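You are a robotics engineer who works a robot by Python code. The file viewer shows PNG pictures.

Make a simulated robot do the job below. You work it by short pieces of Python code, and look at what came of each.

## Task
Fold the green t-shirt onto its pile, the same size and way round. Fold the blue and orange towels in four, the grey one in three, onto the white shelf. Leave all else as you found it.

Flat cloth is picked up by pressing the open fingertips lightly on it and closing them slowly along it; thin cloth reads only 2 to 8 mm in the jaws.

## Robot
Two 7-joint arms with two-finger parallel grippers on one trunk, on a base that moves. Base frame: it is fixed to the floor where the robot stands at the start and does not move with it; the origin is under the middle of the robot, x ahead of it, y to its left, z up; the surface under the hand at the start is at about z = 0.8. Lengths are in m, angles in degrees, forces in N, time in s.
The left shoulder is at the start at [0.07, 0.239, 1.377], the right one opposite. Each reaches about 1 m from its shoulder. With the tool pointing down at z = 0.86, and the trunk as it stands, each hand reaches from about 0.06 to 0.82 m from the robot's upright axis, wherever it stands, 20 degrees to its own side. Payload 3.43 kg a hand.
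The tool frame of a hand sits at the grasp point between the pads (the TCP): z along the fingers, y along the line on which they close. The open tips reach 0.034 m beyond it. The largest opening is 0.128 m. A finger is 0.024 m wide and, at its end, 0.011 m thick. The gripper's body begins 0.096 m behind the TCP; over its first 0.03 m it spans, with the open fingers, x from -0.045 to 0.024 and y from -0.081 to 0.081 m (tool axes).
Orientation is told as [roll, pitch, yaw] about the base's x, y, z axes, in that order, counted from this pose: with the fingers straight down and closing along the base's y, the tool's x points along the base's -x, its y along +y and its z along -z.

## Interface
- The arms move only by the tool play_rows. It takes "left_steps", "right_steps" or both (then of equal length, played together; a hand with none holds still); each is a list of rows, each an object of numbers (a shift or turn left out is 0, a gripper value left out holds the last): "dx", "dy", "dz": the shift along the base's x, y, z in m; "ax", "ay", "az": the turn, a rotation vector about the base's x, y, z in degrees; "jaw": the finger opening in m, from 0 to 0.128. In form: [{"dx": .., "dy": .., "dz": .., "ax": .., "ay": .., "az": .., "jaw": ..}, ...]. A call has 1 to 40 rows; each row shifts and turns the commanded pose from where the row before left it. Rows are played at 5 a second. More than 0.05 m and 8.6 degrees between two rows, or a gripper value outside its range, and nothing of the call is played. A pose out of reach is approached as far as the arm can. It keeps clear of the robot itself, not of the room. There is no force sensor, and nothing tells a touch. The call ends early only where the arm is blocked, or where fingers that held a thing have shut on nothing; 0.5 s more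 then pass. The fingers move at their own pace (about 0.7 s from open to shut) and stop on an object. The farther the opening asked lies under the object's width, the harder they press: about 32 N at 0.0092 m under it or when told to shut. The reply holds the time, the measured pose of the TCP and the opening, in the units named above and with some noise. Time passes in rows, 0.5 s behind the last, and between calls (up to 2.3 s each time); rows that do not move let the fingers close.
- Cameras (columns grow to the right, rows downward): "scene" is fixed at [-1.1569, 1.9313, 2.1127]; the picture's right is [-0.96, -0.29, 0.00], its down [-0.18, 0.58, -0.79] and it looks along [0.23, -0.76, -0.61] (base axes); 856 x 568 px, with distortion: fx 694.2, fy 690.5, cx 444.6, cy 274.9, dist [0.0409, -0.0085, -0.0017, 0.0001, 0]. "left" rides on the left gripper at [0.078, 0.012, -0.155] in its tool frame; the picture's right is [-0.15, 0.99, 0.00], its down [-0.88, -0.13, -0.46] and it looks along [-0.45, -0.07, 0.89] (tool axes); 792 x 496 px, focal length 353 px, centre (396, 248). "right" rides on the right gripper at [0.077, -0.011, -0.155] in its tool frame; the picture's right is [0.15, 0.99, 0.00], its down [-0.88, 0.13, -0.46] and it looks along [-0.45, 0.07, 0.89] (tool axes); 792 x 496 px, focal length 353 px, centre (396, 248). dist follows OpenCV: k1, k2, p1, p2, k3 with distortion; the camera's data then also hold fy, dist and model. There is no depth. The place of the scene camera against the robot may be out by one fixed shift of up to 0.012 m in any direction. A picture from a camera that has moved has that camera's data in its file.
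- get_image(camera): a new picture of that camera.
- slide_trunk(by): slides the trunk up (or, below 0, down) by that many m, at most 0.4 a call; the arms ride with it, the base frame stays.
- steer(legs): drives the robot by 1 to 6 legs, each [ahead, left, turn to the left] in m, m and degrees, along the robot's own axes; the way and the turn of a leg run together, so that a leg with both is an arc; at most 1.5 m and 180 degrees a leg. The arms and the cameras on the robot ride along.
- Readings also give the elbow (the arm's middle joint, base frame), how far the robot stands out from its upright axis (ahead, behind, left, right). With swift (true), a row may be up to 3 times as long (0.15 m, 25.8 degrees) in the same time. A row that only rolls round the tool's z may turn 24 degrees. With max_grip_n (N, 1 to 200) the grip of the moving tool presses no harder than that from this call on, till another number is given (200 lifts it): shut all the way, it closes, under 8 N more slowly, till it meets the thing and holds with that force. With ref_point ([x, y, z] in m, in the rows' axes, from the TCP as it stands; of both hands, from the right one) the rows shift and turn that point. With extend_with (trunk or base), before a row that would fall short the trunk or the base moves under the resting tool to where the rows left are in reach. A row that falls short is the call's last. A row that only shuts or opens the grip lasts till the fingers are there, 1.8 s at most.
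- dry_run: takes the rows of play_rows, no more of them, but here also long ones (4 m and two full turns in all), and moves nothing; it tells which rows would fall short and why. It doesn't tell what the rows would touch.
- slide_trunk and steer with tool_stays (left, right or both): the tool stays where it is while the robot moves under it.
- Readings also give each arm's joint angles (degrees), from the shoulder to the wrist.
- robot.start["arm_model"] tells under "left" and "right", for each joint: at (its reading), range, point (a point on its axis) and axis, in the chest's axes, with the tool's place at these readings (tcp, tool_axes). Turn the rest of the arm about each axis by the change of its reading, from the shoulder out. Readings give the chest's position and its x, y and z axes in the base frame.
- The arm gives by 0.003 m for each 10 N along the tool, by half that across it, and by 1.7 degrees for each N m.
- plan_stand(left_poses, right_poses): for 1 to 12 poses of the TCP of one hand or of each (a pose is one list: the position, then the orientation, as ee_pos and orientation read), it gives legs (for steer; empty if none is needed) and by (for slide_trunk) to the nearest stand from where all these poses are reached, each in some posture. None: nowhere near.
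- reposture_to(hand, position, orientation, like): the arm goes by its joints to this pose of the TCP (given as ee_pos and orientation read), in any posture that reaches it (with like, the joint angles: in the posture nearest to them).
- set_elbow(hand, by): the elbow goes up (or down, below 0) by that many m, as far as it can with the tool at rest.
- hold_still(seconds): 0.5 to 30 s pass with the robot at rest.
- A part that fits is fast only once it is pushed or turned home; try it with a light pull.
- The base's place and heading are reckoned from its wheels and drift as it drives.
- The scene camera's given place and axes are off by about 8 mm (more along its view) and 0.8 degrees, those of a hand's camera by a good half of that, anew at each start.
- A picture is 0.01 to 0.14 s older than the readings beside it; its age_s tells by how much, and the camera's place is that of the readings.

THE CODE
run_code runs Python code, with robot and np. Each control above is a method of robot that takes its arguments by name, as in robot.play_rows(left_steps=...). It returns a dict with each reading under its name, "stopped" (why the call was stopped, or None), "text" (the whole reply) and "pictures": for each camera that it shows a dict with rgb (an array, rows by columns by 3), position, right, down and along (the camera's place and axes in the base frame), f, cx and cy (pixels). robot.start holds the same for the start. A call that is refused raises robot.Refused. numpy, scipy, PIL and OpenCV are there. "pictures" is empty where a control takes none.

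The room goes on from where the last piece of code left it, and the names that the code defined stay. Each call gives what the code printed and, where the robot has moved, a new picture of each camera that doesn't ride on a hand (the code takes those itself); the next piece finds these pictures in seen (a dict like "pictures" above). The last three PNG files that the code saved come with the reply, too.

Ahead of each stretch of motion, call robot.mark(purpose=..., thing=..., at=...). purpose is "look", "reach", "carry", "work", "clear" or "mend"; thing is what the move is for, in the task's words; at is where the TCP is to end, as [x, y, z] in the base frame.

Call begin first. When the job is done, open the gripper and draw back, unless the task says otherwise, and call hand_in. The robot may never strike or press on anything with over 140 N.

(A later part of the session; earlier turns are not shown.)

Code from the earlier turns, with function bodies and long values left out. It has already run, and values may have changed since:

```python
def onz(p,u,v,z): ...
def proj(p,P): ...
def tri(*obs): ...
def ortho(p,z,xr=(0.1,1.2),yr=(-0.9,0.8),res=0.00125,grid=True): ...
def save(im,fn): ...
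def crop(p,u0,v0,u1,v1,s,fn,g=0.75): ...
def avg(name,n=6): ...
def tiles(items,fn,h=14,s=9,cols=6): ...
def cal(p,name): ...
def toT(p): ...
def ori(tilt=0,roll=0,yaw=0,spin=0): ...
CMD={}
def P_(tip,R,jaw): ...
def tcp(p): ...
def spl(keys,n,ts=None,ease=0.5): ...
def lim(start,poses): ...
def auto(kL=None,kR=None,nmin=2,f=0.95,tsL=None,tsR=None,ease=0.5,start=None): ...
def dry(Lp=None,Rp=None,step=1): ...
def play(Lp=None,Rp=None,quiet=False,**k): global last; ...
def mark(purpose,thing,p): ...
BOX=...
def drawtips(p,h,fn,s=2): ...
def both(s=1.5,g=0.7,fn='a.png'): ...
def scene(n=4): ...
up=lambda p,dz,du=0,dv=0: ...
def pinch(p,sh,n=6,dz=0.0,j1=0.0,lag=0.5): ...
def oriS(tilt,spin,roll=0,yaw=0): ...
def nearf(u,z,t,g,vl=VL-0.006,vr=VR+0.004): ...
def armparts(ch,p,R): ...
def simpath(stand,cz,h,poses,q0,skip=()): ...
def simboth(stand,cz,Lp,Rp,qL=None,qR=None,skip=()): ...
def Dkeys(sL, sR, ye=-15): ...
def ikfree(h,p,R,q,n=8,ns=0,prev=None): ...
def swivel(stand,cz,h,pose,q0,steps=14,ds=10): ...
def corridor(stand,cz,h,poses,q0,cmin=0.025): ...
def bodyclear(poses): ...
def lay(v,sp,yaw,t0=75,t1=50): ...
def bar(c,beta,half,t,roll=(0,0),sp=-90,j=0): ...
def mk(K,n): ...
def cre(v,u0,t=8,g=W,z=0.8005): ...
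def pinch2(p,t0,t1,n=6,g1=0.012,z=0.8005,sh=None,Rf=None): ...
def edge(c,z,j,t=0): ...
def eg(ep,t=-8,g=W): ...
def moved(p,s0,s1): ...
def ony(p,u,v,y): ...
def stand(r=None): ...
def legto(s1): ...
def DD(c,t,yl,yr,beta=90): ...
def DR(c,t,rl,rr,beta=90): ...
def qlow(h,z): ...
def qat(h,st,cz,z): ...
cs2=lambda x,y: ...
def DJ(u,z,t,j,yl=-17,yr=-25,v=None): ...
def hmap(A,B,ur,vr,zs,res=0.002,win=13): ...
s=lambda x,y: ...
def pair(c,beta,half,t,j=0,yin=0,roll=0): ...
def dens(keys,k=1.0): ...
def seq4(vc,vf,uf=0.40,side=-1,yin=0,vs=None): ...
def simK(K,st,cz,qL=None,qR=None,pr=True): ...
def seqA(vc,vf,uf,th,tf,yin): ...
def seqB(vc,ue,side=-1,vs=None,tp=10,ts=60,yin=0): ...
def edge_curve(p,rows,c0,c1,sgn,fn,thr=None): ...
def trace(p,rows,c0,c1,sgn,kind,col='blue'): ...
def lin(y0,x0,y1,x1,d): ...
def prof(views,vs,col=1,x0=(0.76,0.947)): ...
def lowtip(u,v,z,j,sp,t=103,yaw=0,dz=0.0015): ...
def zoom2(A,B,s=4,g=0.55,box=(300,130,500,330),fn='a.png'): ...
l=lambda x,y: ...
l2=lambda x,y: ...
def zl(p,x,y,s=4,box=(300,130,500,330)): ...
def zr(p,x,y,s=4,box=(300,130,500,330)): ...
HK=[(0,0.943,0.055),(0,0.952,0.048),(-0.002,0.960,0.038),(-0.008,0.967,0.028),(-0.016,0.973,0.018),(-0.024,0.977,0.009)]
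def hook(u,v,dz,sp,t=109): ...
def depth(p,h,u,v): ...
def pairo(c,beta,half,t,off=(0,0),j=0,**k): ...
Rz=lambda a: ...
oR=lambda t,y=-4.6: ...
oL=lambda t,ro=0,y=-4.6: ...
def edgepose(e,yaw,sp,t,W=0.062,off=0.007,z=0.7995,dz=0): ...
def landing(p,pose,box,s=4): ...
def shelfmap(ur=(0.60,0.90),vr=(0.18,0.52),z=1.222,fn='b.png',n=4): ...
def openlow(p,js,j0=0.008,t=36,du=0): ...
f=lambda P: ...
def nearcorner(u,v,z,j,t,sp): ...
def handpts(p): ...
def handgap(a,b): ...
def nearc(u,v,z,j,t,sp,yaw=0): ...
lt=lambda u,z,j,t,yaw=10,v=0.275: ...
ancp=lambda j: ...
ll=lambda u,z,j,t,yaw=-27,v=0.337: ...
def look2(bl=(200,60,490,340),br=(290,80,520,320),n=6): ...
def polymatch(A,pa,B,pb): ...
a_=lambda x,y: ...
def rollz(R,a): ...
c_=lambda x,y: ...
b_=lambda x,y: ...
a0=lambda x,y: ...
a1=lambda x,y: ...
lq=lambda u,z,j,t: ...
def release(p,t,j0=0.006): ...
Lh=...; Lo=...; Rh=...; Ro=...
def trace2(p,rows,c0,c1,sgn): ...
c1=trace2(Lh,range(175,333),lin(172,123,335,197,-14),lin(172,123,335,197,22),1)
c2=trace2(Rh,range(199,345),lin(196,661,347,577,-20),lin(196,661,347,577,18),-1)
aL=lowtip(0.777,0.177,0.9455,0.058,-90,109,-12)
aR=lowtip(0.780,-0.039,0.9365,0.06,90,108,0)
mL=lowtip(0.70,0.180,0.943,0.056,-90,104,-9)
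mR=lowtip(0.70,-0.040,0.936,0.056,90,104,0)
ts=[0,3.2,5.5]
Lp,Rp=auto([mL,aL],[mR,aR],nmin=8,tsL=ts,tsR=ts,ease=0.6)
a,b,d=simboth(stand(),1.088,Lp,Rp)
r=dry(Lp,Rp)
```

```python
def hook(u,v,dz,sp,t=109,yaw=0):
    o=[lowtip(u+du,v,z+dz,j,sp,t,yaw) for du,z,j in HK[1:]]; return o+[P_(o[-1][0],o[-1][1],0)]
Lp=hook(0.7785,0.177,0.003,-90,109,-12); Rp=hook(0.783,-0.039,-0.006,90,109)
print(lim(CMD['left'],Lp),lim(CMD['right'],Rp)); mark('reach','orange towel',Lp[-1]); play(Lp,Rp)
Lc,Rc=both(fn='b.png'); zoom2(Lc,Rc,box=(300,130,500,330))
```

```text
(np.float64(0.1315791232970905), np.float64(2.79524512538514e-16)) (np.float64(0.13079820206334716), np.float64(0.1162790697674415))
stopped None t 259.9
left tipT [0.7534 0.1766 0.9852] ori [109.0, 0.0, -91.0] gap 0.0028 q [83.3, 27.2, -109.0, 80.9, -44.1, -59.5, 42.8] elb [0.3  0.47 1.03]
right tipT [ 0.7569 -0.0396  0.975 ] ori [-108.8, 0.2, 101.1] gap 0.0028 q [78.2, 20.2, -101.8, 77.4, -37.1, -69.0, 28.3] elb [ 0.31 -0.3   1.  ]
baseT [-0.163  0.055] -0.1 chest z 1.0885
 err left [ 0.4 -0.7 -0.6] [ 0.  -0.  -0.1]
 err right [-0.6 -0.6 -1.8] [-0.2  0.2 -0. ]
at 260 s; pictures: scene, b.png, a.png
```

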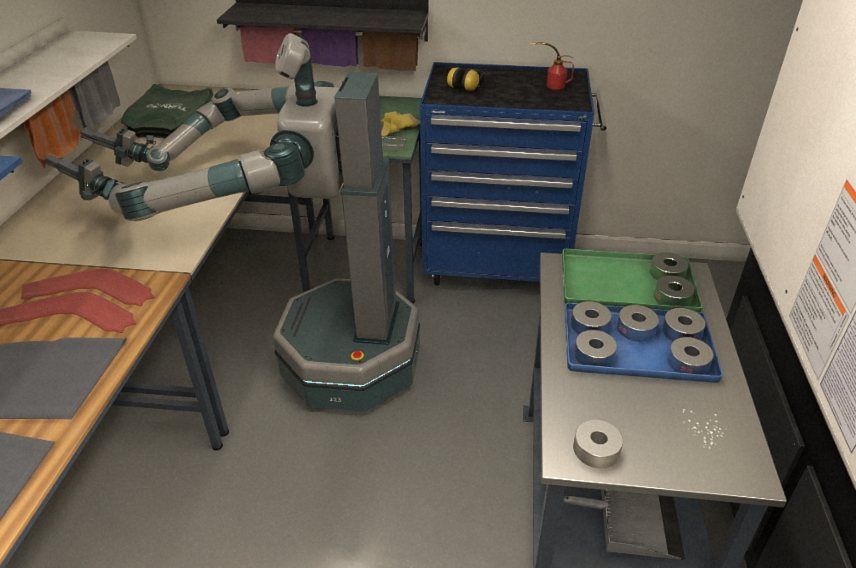

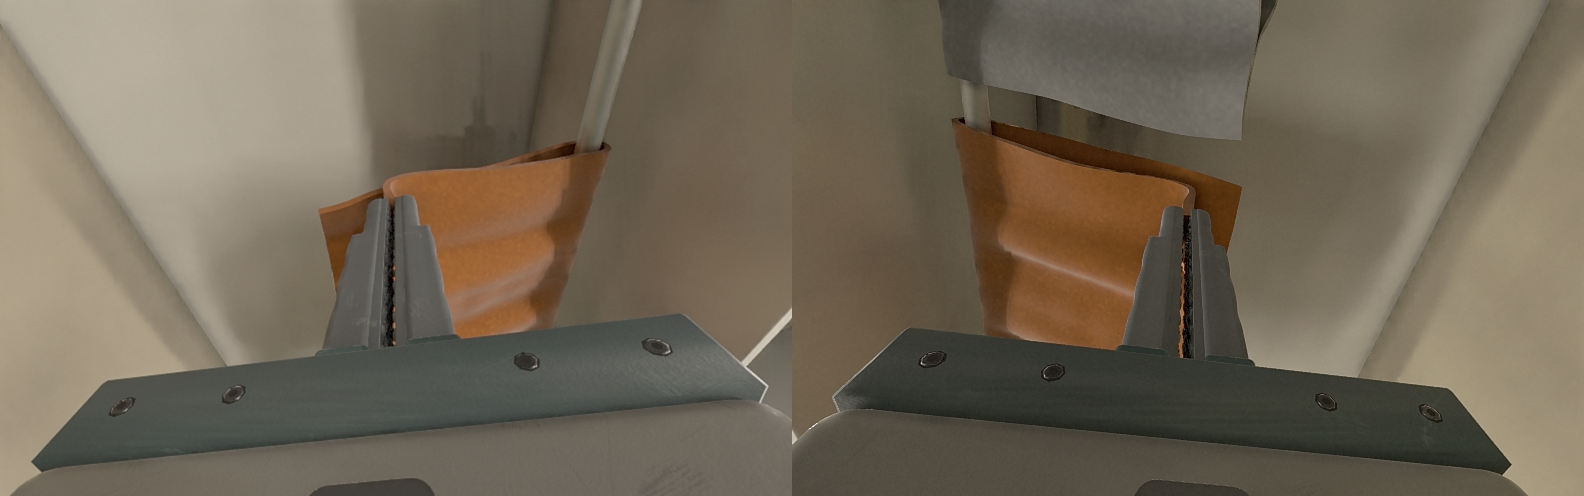

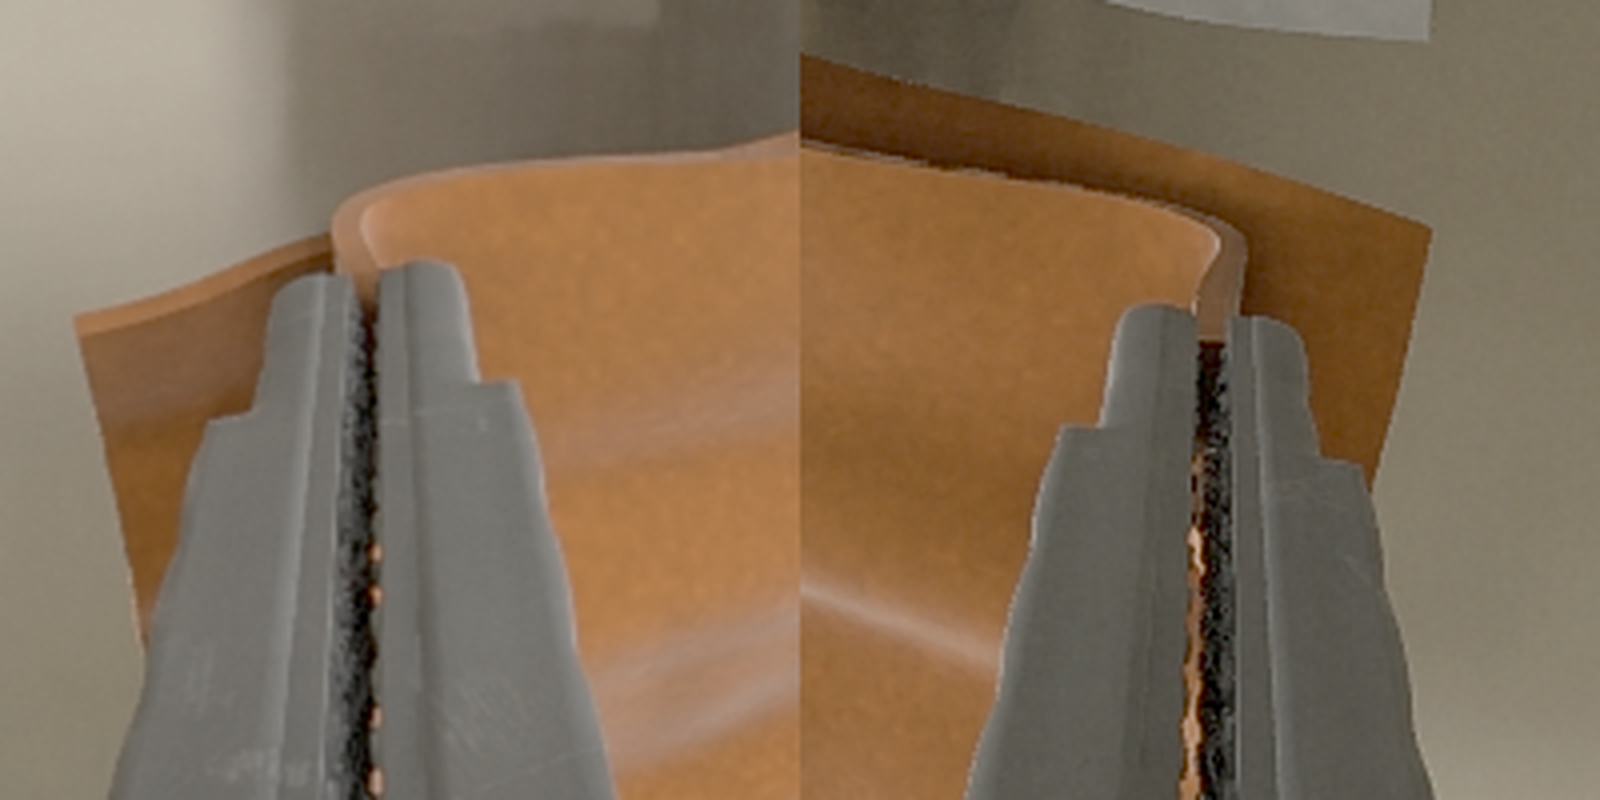

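```python
vc=0.068
ks=[pair((0.62,vc,1.01),90,0.112,90),pair((0.48,vc,1.065),90,0.115,63),pair((0.385,vc,1.075),90,0.116,36)]
ts=[0,3,6.2,9.4]
Lp,Rp=auto([k[0] for k in ks],[k[1] for k in ks],nmin=14,tsL=ts,tsR=ts)
a,b,d=simboth(stand(),1.088,Lp,Rp); print(len(Lp),a[:2],b[:2],d,a[2][-1][1],b[2][-1][1]); r=dry(Lp,Rp)
if 'every row' in r['text']:
    mark('carry','orange towel',Lp[-1]); play(Lp,Rp)
    Lc=toT(cal(avg('left',4),'left')); Rc=toT(cal(avg('right',4),'right')); save((255*(np.hstack([Lc['rgb'],Rc['rgb']])/255.)**0.7).astype(np.uint8),'a.png')
```

```text
14 ((9, 6, 10), (0.055, 'fore', 'table', 0)) ((2, 6, 9), (0.047, 'fore', 'table', 0)) 0.223 [0.25216231 0.51096067 1.21091382] [ 0.27816361 -0.36570621  1.18967936]
every row is in reach
stopped None t 263.6
left tipT [0.3857 0.1829 1.0753] ori [35.9, 0.1, -79.1] gap 0.0026 q [114.5, 35.1, -79.9, 129.2, 84.8, -98.6, 2.8] elb [0.24 0.52 1.25]
right tipT [ 0.384  -0.0491  1.0745] ori [-36.0, -0.1, 101.0] gap 0.0028 q [114.4, 32.4, -79.8, 128.6, 84.5, -99.1, 4.9] elb [ 0.25 -0.38  1.25]
baseT [-0.163  0.055] -0.1 chest z 1.0896
 err left [ 0.7 -1.1  0.3] [ 0.1  0.1 -0.2]
 err right [-1.  -1.1 -0.5] [ 0.1 -0.  -0.1]
at 265 s; pictures: scene, a.png
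```

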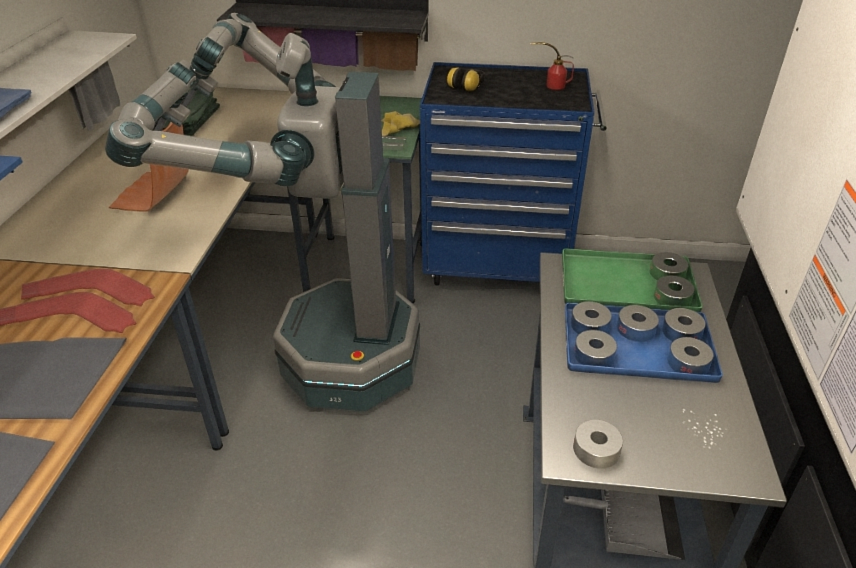

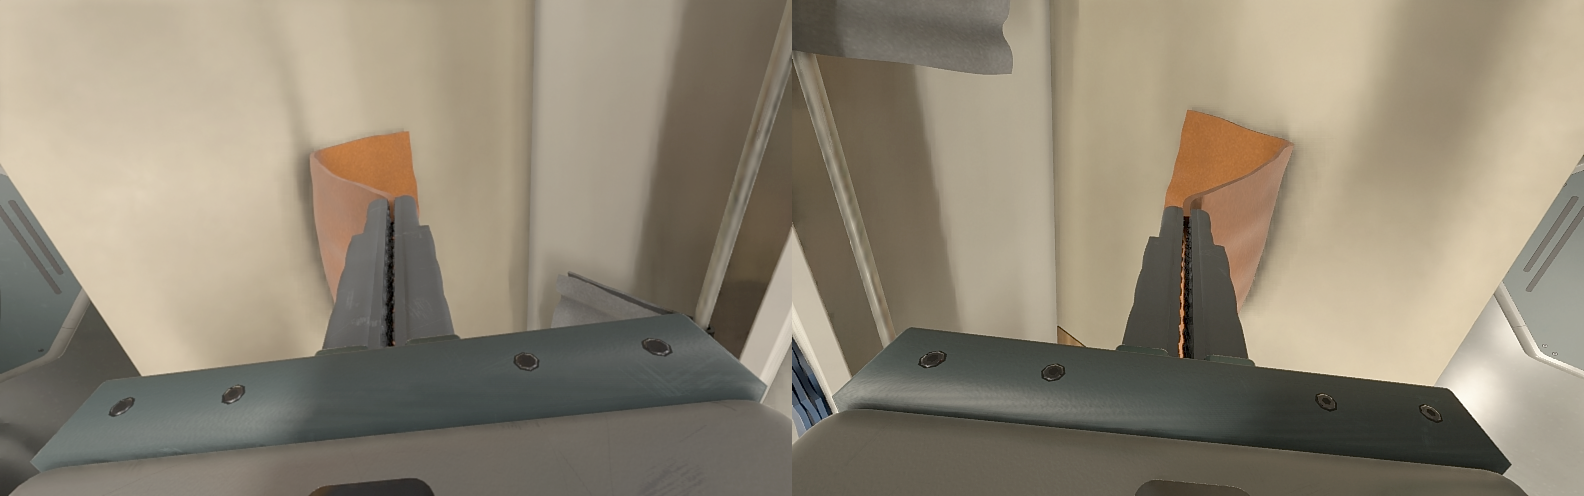

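```python
FL=onz(Lc,408.5,131.5,0.803); FR=onz(Rc,395,110,0.803); print(FL,FR,np.linalg.norm(FL-FR),onz(Lc,330,147,0.803),onz(Rc,480,136,0.803))
zoom2(Lc,Rc,box=(280,90,480,340))
```

```text
[0.60485093 0.17060323 0.803     ] [ 0.58774594 -0.07729128  0.803     ] 0.2484839375529453 [0.4773667  0.17888419 0.803     ] [ 0.45539984 -0.07088014  0.803     ]
at 265 s; pictures: a.png
```

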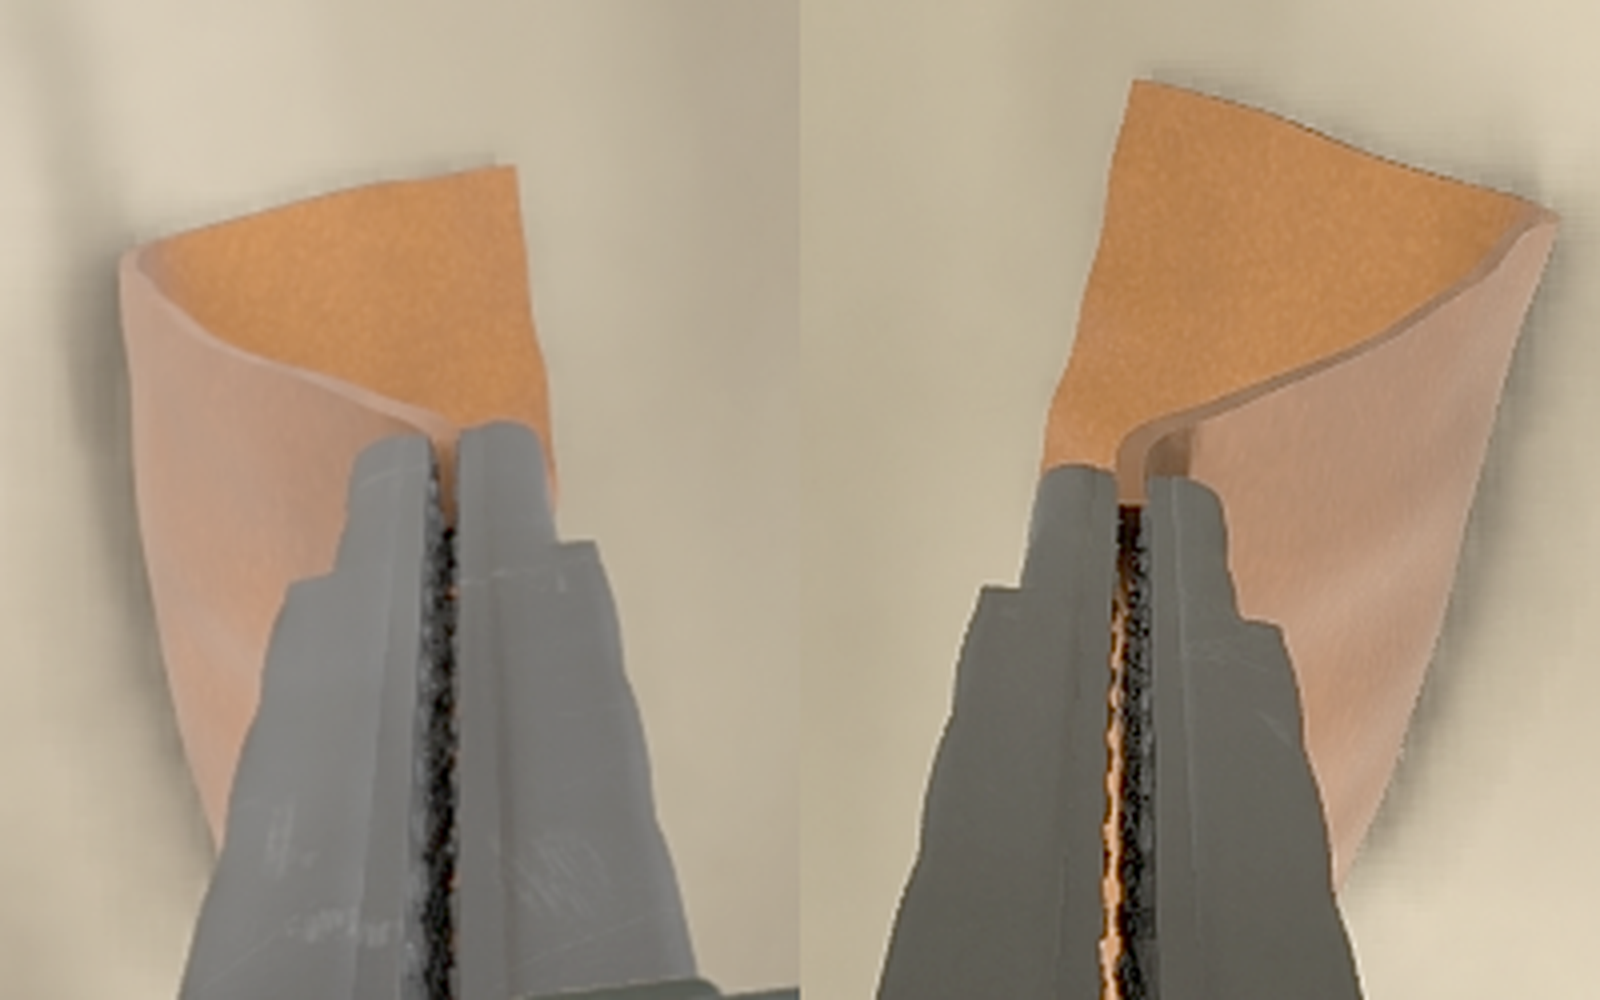

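```python
be=86.1; of=(-0.003,0.003); hw=0.1165
ks=[pairo((0.405,0.062,1.00),87.5,hw,22,of),pairo((0.48,0.057,0.95),be,hw,12,of),pairo((0.552,0.052,0.885),be,hw,6,of)]
Lp,Rp=auto([k[0] for k in ks],[k[1] for k in ks],nmin=9,ease=0.3,tsL=[0,1.8,3.6,5.6],tsR=[0,1.8,3.6,5.6])
kend=pairo((0.586,0.05,0.822),be,hw,3,of)
a,b,d=simboth(stand(),1.089,Lp+spl([Lp[-1],kend[0]],3),Rp+spl([Rp[-1],kend[1]],3)); print(len(Lp),a[:2],b[:2],d,a[2][-1][1],b[2][-1][1]); r=dry(Lp,Rp)
if 'every row' in r['text'] and min(a[1][0],b[1][0])>0.025:
    mark('work','orange towel',kend[0]); play(Lp,Rp)
    Lc=toT(cal(avg('left',4),'left')); Rc=toT(cal(avg('right',4),'right')); save((255*(np.hstack([Lc['rgb'],Rc['rgb']])/255.)**0.7).astype(np.uint8),'a.png')
    save(np.hstack([ortho(Lc,0.803,(0.34,0.66),(-0.12,0.22),0.0005),ortho(Rc,0.803,(0.34,0.66),(-0.12,0.22),0.0005)]),'b.png')
```

```text
9 ((17, 4, 0), (0.061, 'fore', 'white', 9)) ((19, 4, 0), (0.068, 'fore', 'white', 10)) 0.232 [0.32125344 0.38892532 1.094445  ] [ 0.31726839 -0.29355489  1.09621016]
every row is in reach
stopped None t 267.1
left tipT [0.5568 0.1676 0.8848] ori [6.0, 0.1, -82.7] gap 0.0024 q [95.1, 22.5, -88.0, 78.8, 88.8, -91.0, -37.5] elb [0.31 0.43 1.13]
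right tipT [ 0.5456 -0.0655  0.8835] ori [-6.0, 0.0, 97.3] gap 0.0028 q [95.0, 24.5, -87.9, 82.1, 88.4, -91.7, -28.8] elb [ 0.31 -0.33  1.13]
baseT [-0.163  0.055] -0.1 chest z 1.0893
 err left [-0.1 -0.8 -0.2] [ 0.1 -0.   0.1]
 err right [-1.5 -1.1 -1.5] [-0.  -0.   0.1]
at 267 s; pictures: scene, a.png, b.png
```

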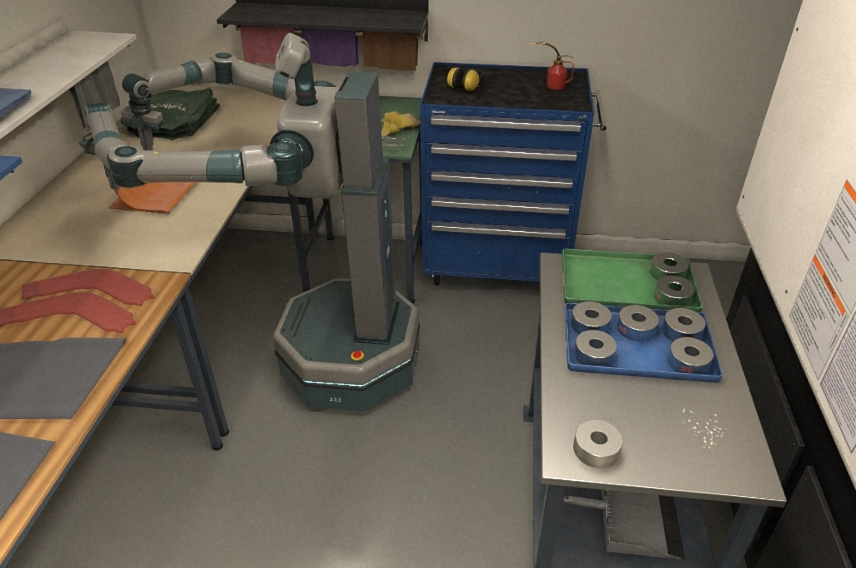

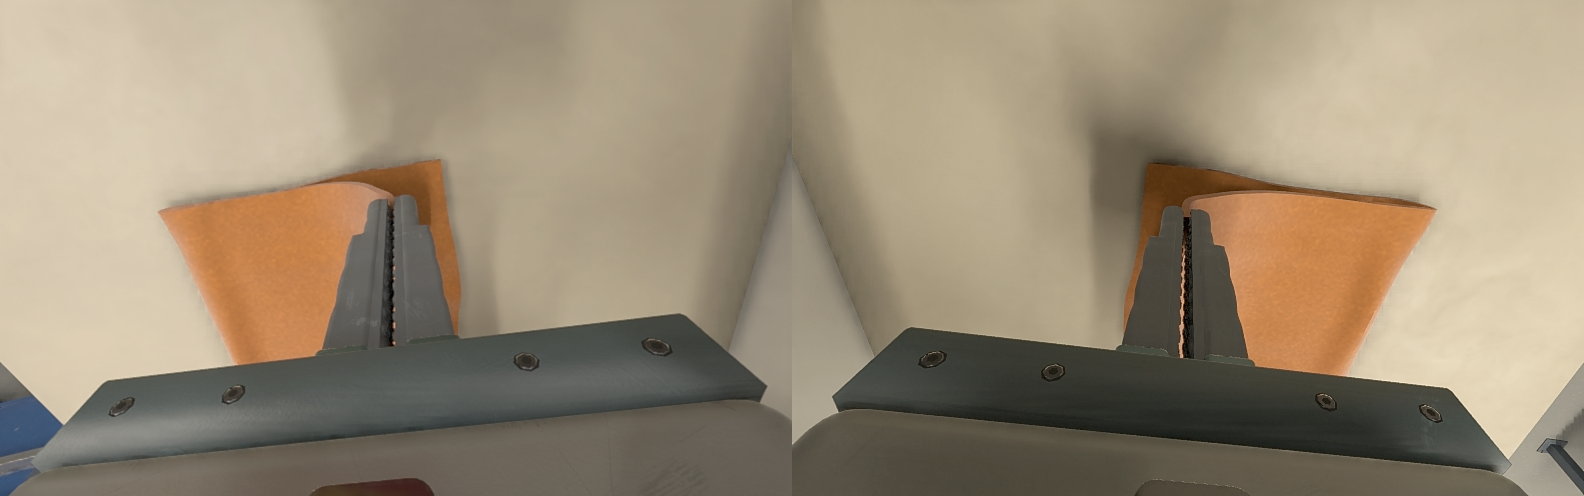

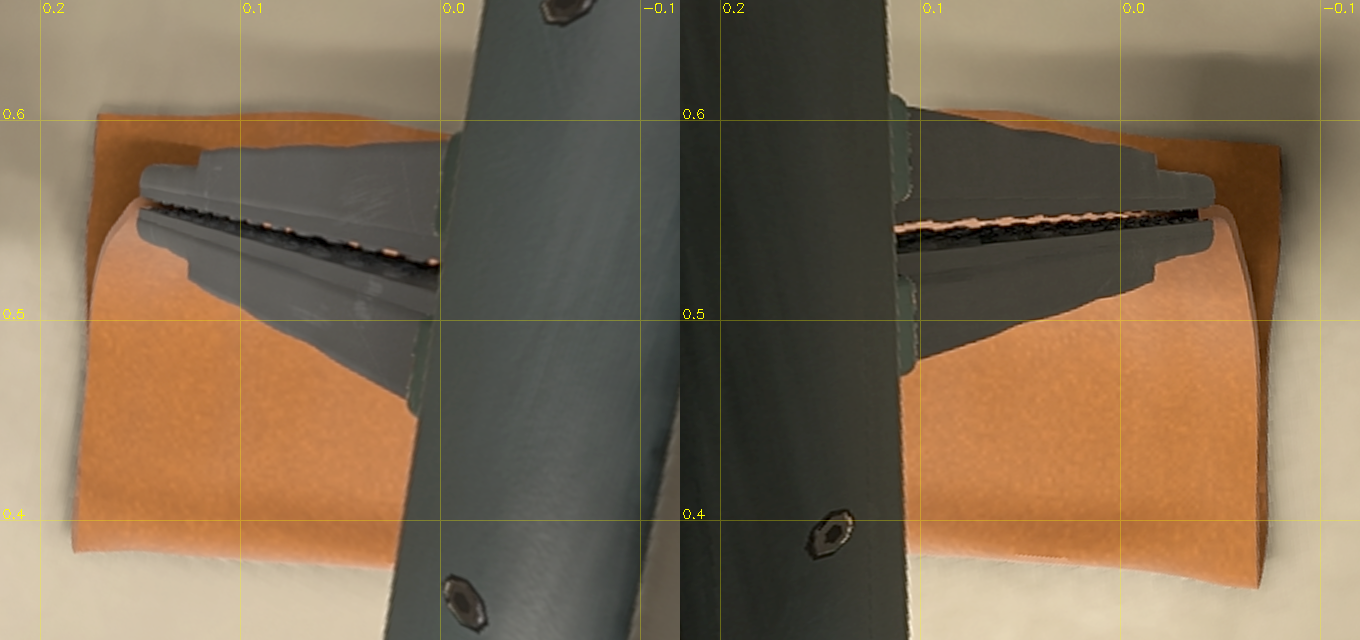

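```python
y0=-3.9; oL=lambda t:Rz(y0)@ori(t,0,0,-90); oR=lambda t:Rz(y0)@ori(t,0,0,90)
kL=[P_((0.580,0.1665,0.85),oL(4),0),P_((0.589,0.166,0.822),oL(2),0)]; kR=[P_((0.569,-0.068,0.85),oR(4),0),P_((0.578,-0.069,0.822),oR(2),0)]
Lp,Rp=auto(kL,kR,nmin=4,ease=0.4); L1,R1=list(Lp),list(Rp)
L2=[];R2=[]
for du,dz,j in((0.004,0,0.022),(0.009,0.003,0.042),(0.010,0.022,0.055)):
    L2.append(P_(kL[-1][0]+[du,0,dz],oL(2+dz*150),j)); R2.append(P_(kR[-1][0]+[du,0,dz],oR(2+dz*150),j))
yw=87.6
gL=edgepose((0.396,-0.072),yw,-90,4,dz=0.04); gR=edgepose((0.560,-0.079),yw,90,4,dz=0.04)
m1L=P_((0.585,0.155,0.868),Rz(3)@ori(8,0,0,-90),0.06); m1R=P_((0.584,-0.068,0.865),Rz(3)@ori(8,0,0,90),0.06)
mL=P_((0.49,0.08,0.878),Rz(42)@ori(7,2,0,-90),0.06); mR=P_((0.572,-0.063,0.868),Rz(42)@ori(6,0,0,90),0.06)
L3,R3=auto([m1L,mL,gL],[m1R,mR,gR],tsL=[0,1,5.8,11.4],tsR=[0,1,5.8,11.4],ease=0.2,start={'left':L2[-1],'right':R2[-1]})
a,b,d=simboth(stand(),1.089,L1+L2+L3,R1+R2+R3); print(len(L3),a[:2],b[:2],d,min(handgap(x,y) for x,y in zip(L3,R3))); r=dry(L1+L2+L3,R1+R2+R3)
if 'every row' in r['text'] and min(a[1][0],b[1][0])>0.025:
    mark('work','orange towel',kL[-1]); play(L1+L2,R1+R2,quiet=True); A0=both(fn='c.png')
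    mark('reach','orange towel',up(gL,-0.04)); play(L3,R3)
    Lc2=toT(cal(avg('left',4),'left')); Rc2=toT(cal(avg('right',4),'right')); save((255*(np.hstack([Lc2['rgb'],Rc2['rgb']])/255.)**0.7).astype(np.uint8),'a.png')
    save(np.hstack([landing(Lc2,up(gL,-0.04),(300,130,500,330)),landing(Rc2,up(gR,-0.04),(292,130,492,330))]),'b.png')
```

```text
13 ((17, 6, 15), (0.052, 'fore', 'white', 6)) ((24, 6, 19), (0.052, 'fore', 'white', 14)) 0.119 0.039
every row is in reach
stopped None t 273.3
left tipT [ 0.3979 -0.0484  0.8419] ori [3.8, 0.2, 8.7] gap 0.0596 q [92.8, 0.4, -90.4, 85.6, 92.3, -93.6, 82.9] elb [0.33 0.27 1.11]
right tipT [ 0.5601 -0.0556  0.8415] ori [-4.2, -0.1, -171.3] gap 0.06 q [90.3, 21.9, -86.9, 72.1, 91.7, -89.7, -127.5] elb [ 0.31 -0.31  1.1 ]
baseT [-0.163  0.055] -0.1 chest z 1.0926
 err left [ 0.9 -0.4 -0.6] [-0.2  0.2  0. ]
 err right [-0.9 -0.6 -0.9] [ 0.2  0.1 -0. ]
at 273 s; pictures: scene, c.png, a.png, b.png
```

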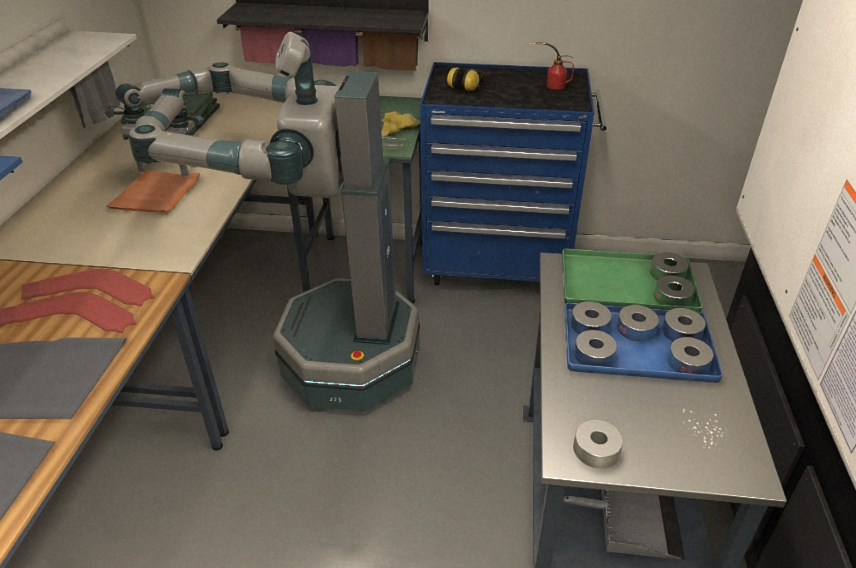

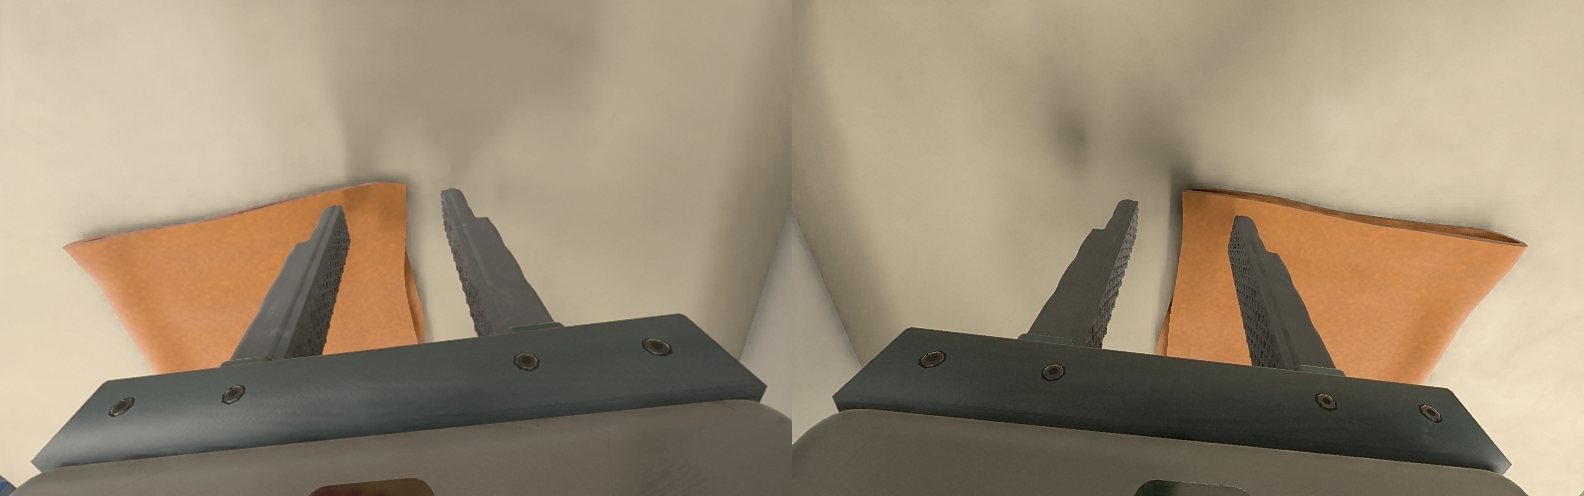

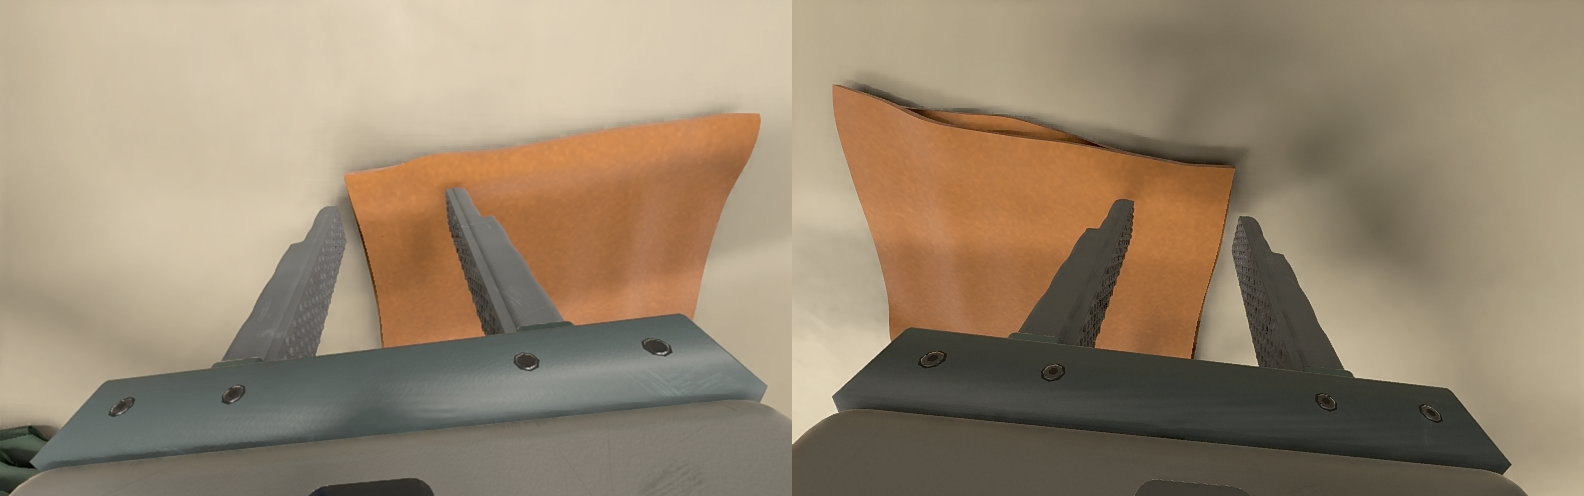

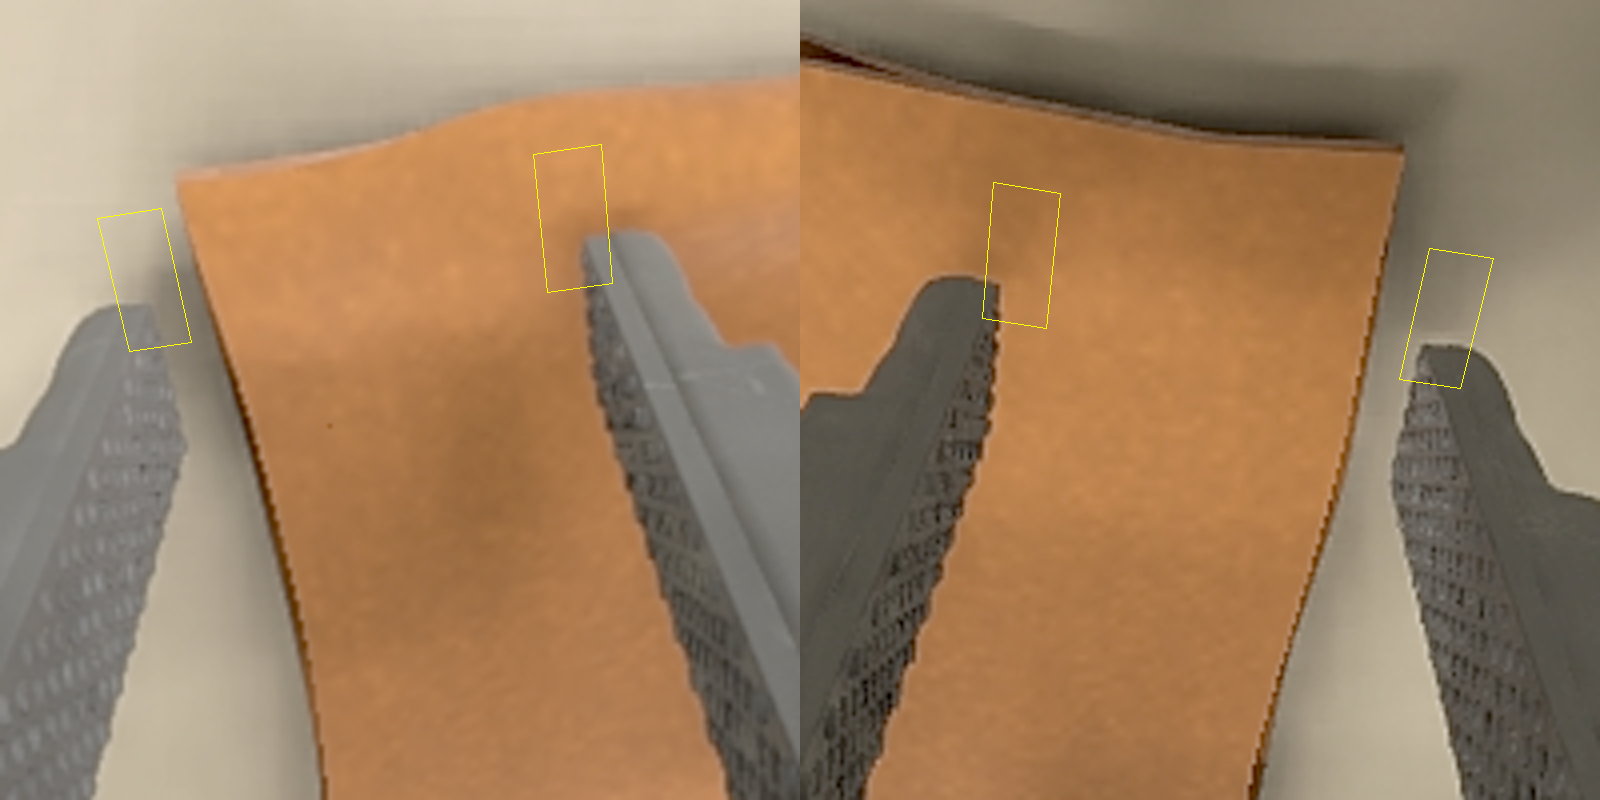

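```python
import inspect
A=toT(cal(avg('left',6),'left')); B=toT(cal(avg('right',6),'right'))
yw=87.6
gL=edgepose((0.400,-0.072),yw,-90,4); gR=edgepose((0.564,-0.079),yw,90,4)
a=landing(A,gL,(230,100,530,400),3); b=landing(B,gR,(260,100,560,400),3)
save(np.hstack([a,b]),'a.png')
save((255*(np.hstack([A['rgb'],B['rgb']])/255.)**0.7).astype(np.uint8),'b.png')
print(CMD['left'][0],CMD['right'][0],gL[0],gR[0])
print(BOX)
```

```text
[ 0.39700502 -0.04802105  0.84242977] [ 0.56100502 -0.05502105  0.84242977] [ 0.40100502 -0.04802105  0.80242977] [ 0.56500502 -0.05502105  0.80242977]
{'white': ([0.642, -0.378, 1.195], [0.91, 0.49, 1.22]), 'blue': ([0.525, 0.545, 1.17], [0.91, 1.5, 1.205]), 'table': ([0.183, -0.9, 0.76], [0.91, 1.6, 0.8]), 'wall': ([0.9, -1, 0], [1.2, 2, 2.5]), 'rwall': ([-2, -1.2, 0], [2, -0.895, 2.5]), 'dark': ([-0.42, -0.9, 1.17], [0.45, -0.635, 1.21]), 'dtow': ([-0.4, -0.85, 0.95], [0.42, -0.735, 1.17]), 'wtow': ([0.74, -0.345, 0.935], [0.8, 0.19, 1.16])}
at 273 s; pictures: a.png, b.png
```

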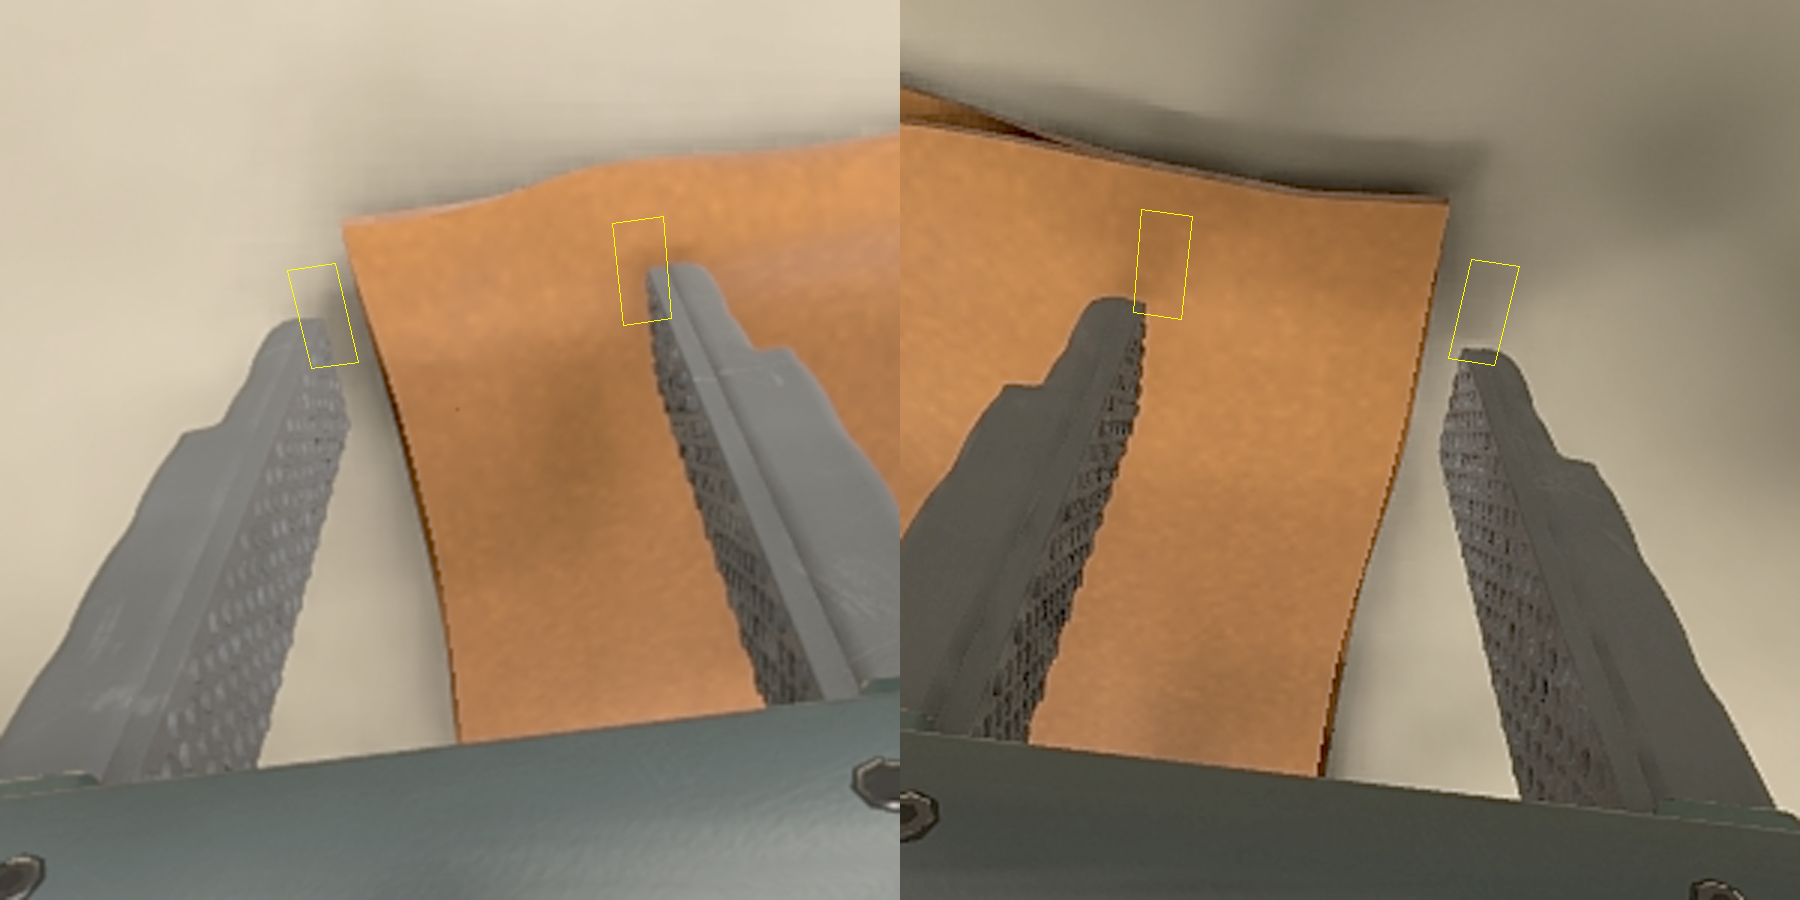

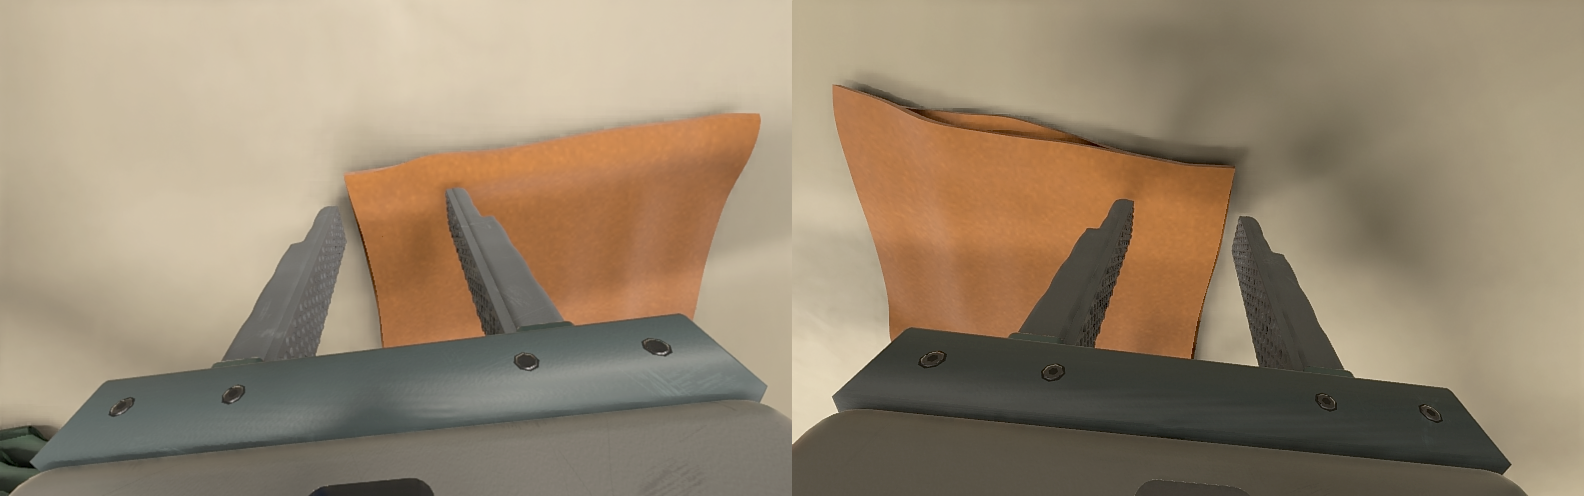

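```python
fy=(np.cos(np.radians(yw)),np.sin(np.radians(yw)),0)
gL=edgepose((0.400,-0.0725),yw,-90,4); gR=edgepose((0.564,-0.079),yw,90,4)
Lp,Rp=auto([gL],[gR],nmin=3)
Lp+=pinch2(gL,4,9,n=6,g1=0.018,z=0.7995,sh=fy,Rf=lambda t:Rz(yw)@ori(t,0,0,-90))
Rp+=pinch2(gR,4,9,n=6,g1=0.018,z=0.7995,sh=fy,Rf=lambda t:Rz(yw)@ori(t,0,0,90))
r=dry(Lp,Rp)
if 'every row' in r['text']:
    mark('reach','orange towel',Lp[-1]); play(Lp,Rp)
    A,B=look2()
    save((255*(np.hstack([A['rgb'],B['rgb']])/255.)**0.7).astype(np.uint8),'c.png')
```

```text
every row is in reach
stopped None t 276.6
left tipT [ 0.4023 -0.0277  0.8058] ori [9.0, -0.1, 8.6] gap 0.0084 q [90.7, -0.3, -93.7, 84.4, 89.5, -95.2, 82.3] elb [0.33 0.26 1.1 ]
right tipT [ 0.5651 -0.0337  0.8056] ori [-9.2, -0.1, -171.4] gap 0.0088 q [85.8, 21.4, -84.8, 70.5, 90.8, -84.9, -129.0] elb [ 0.31 -0.31  1.07]
baseT [-0.163  0.055] -0.1 chest z 1.0927
 err left [ 0.3 -1.2  3.2] [-0.  -0.1 -0.1]
 err right [-0.8 -0.6  3. ] [ 0.2  0.1 -0.1]
at 277 s; pictures: scene, a.png, b.png, c.png
```

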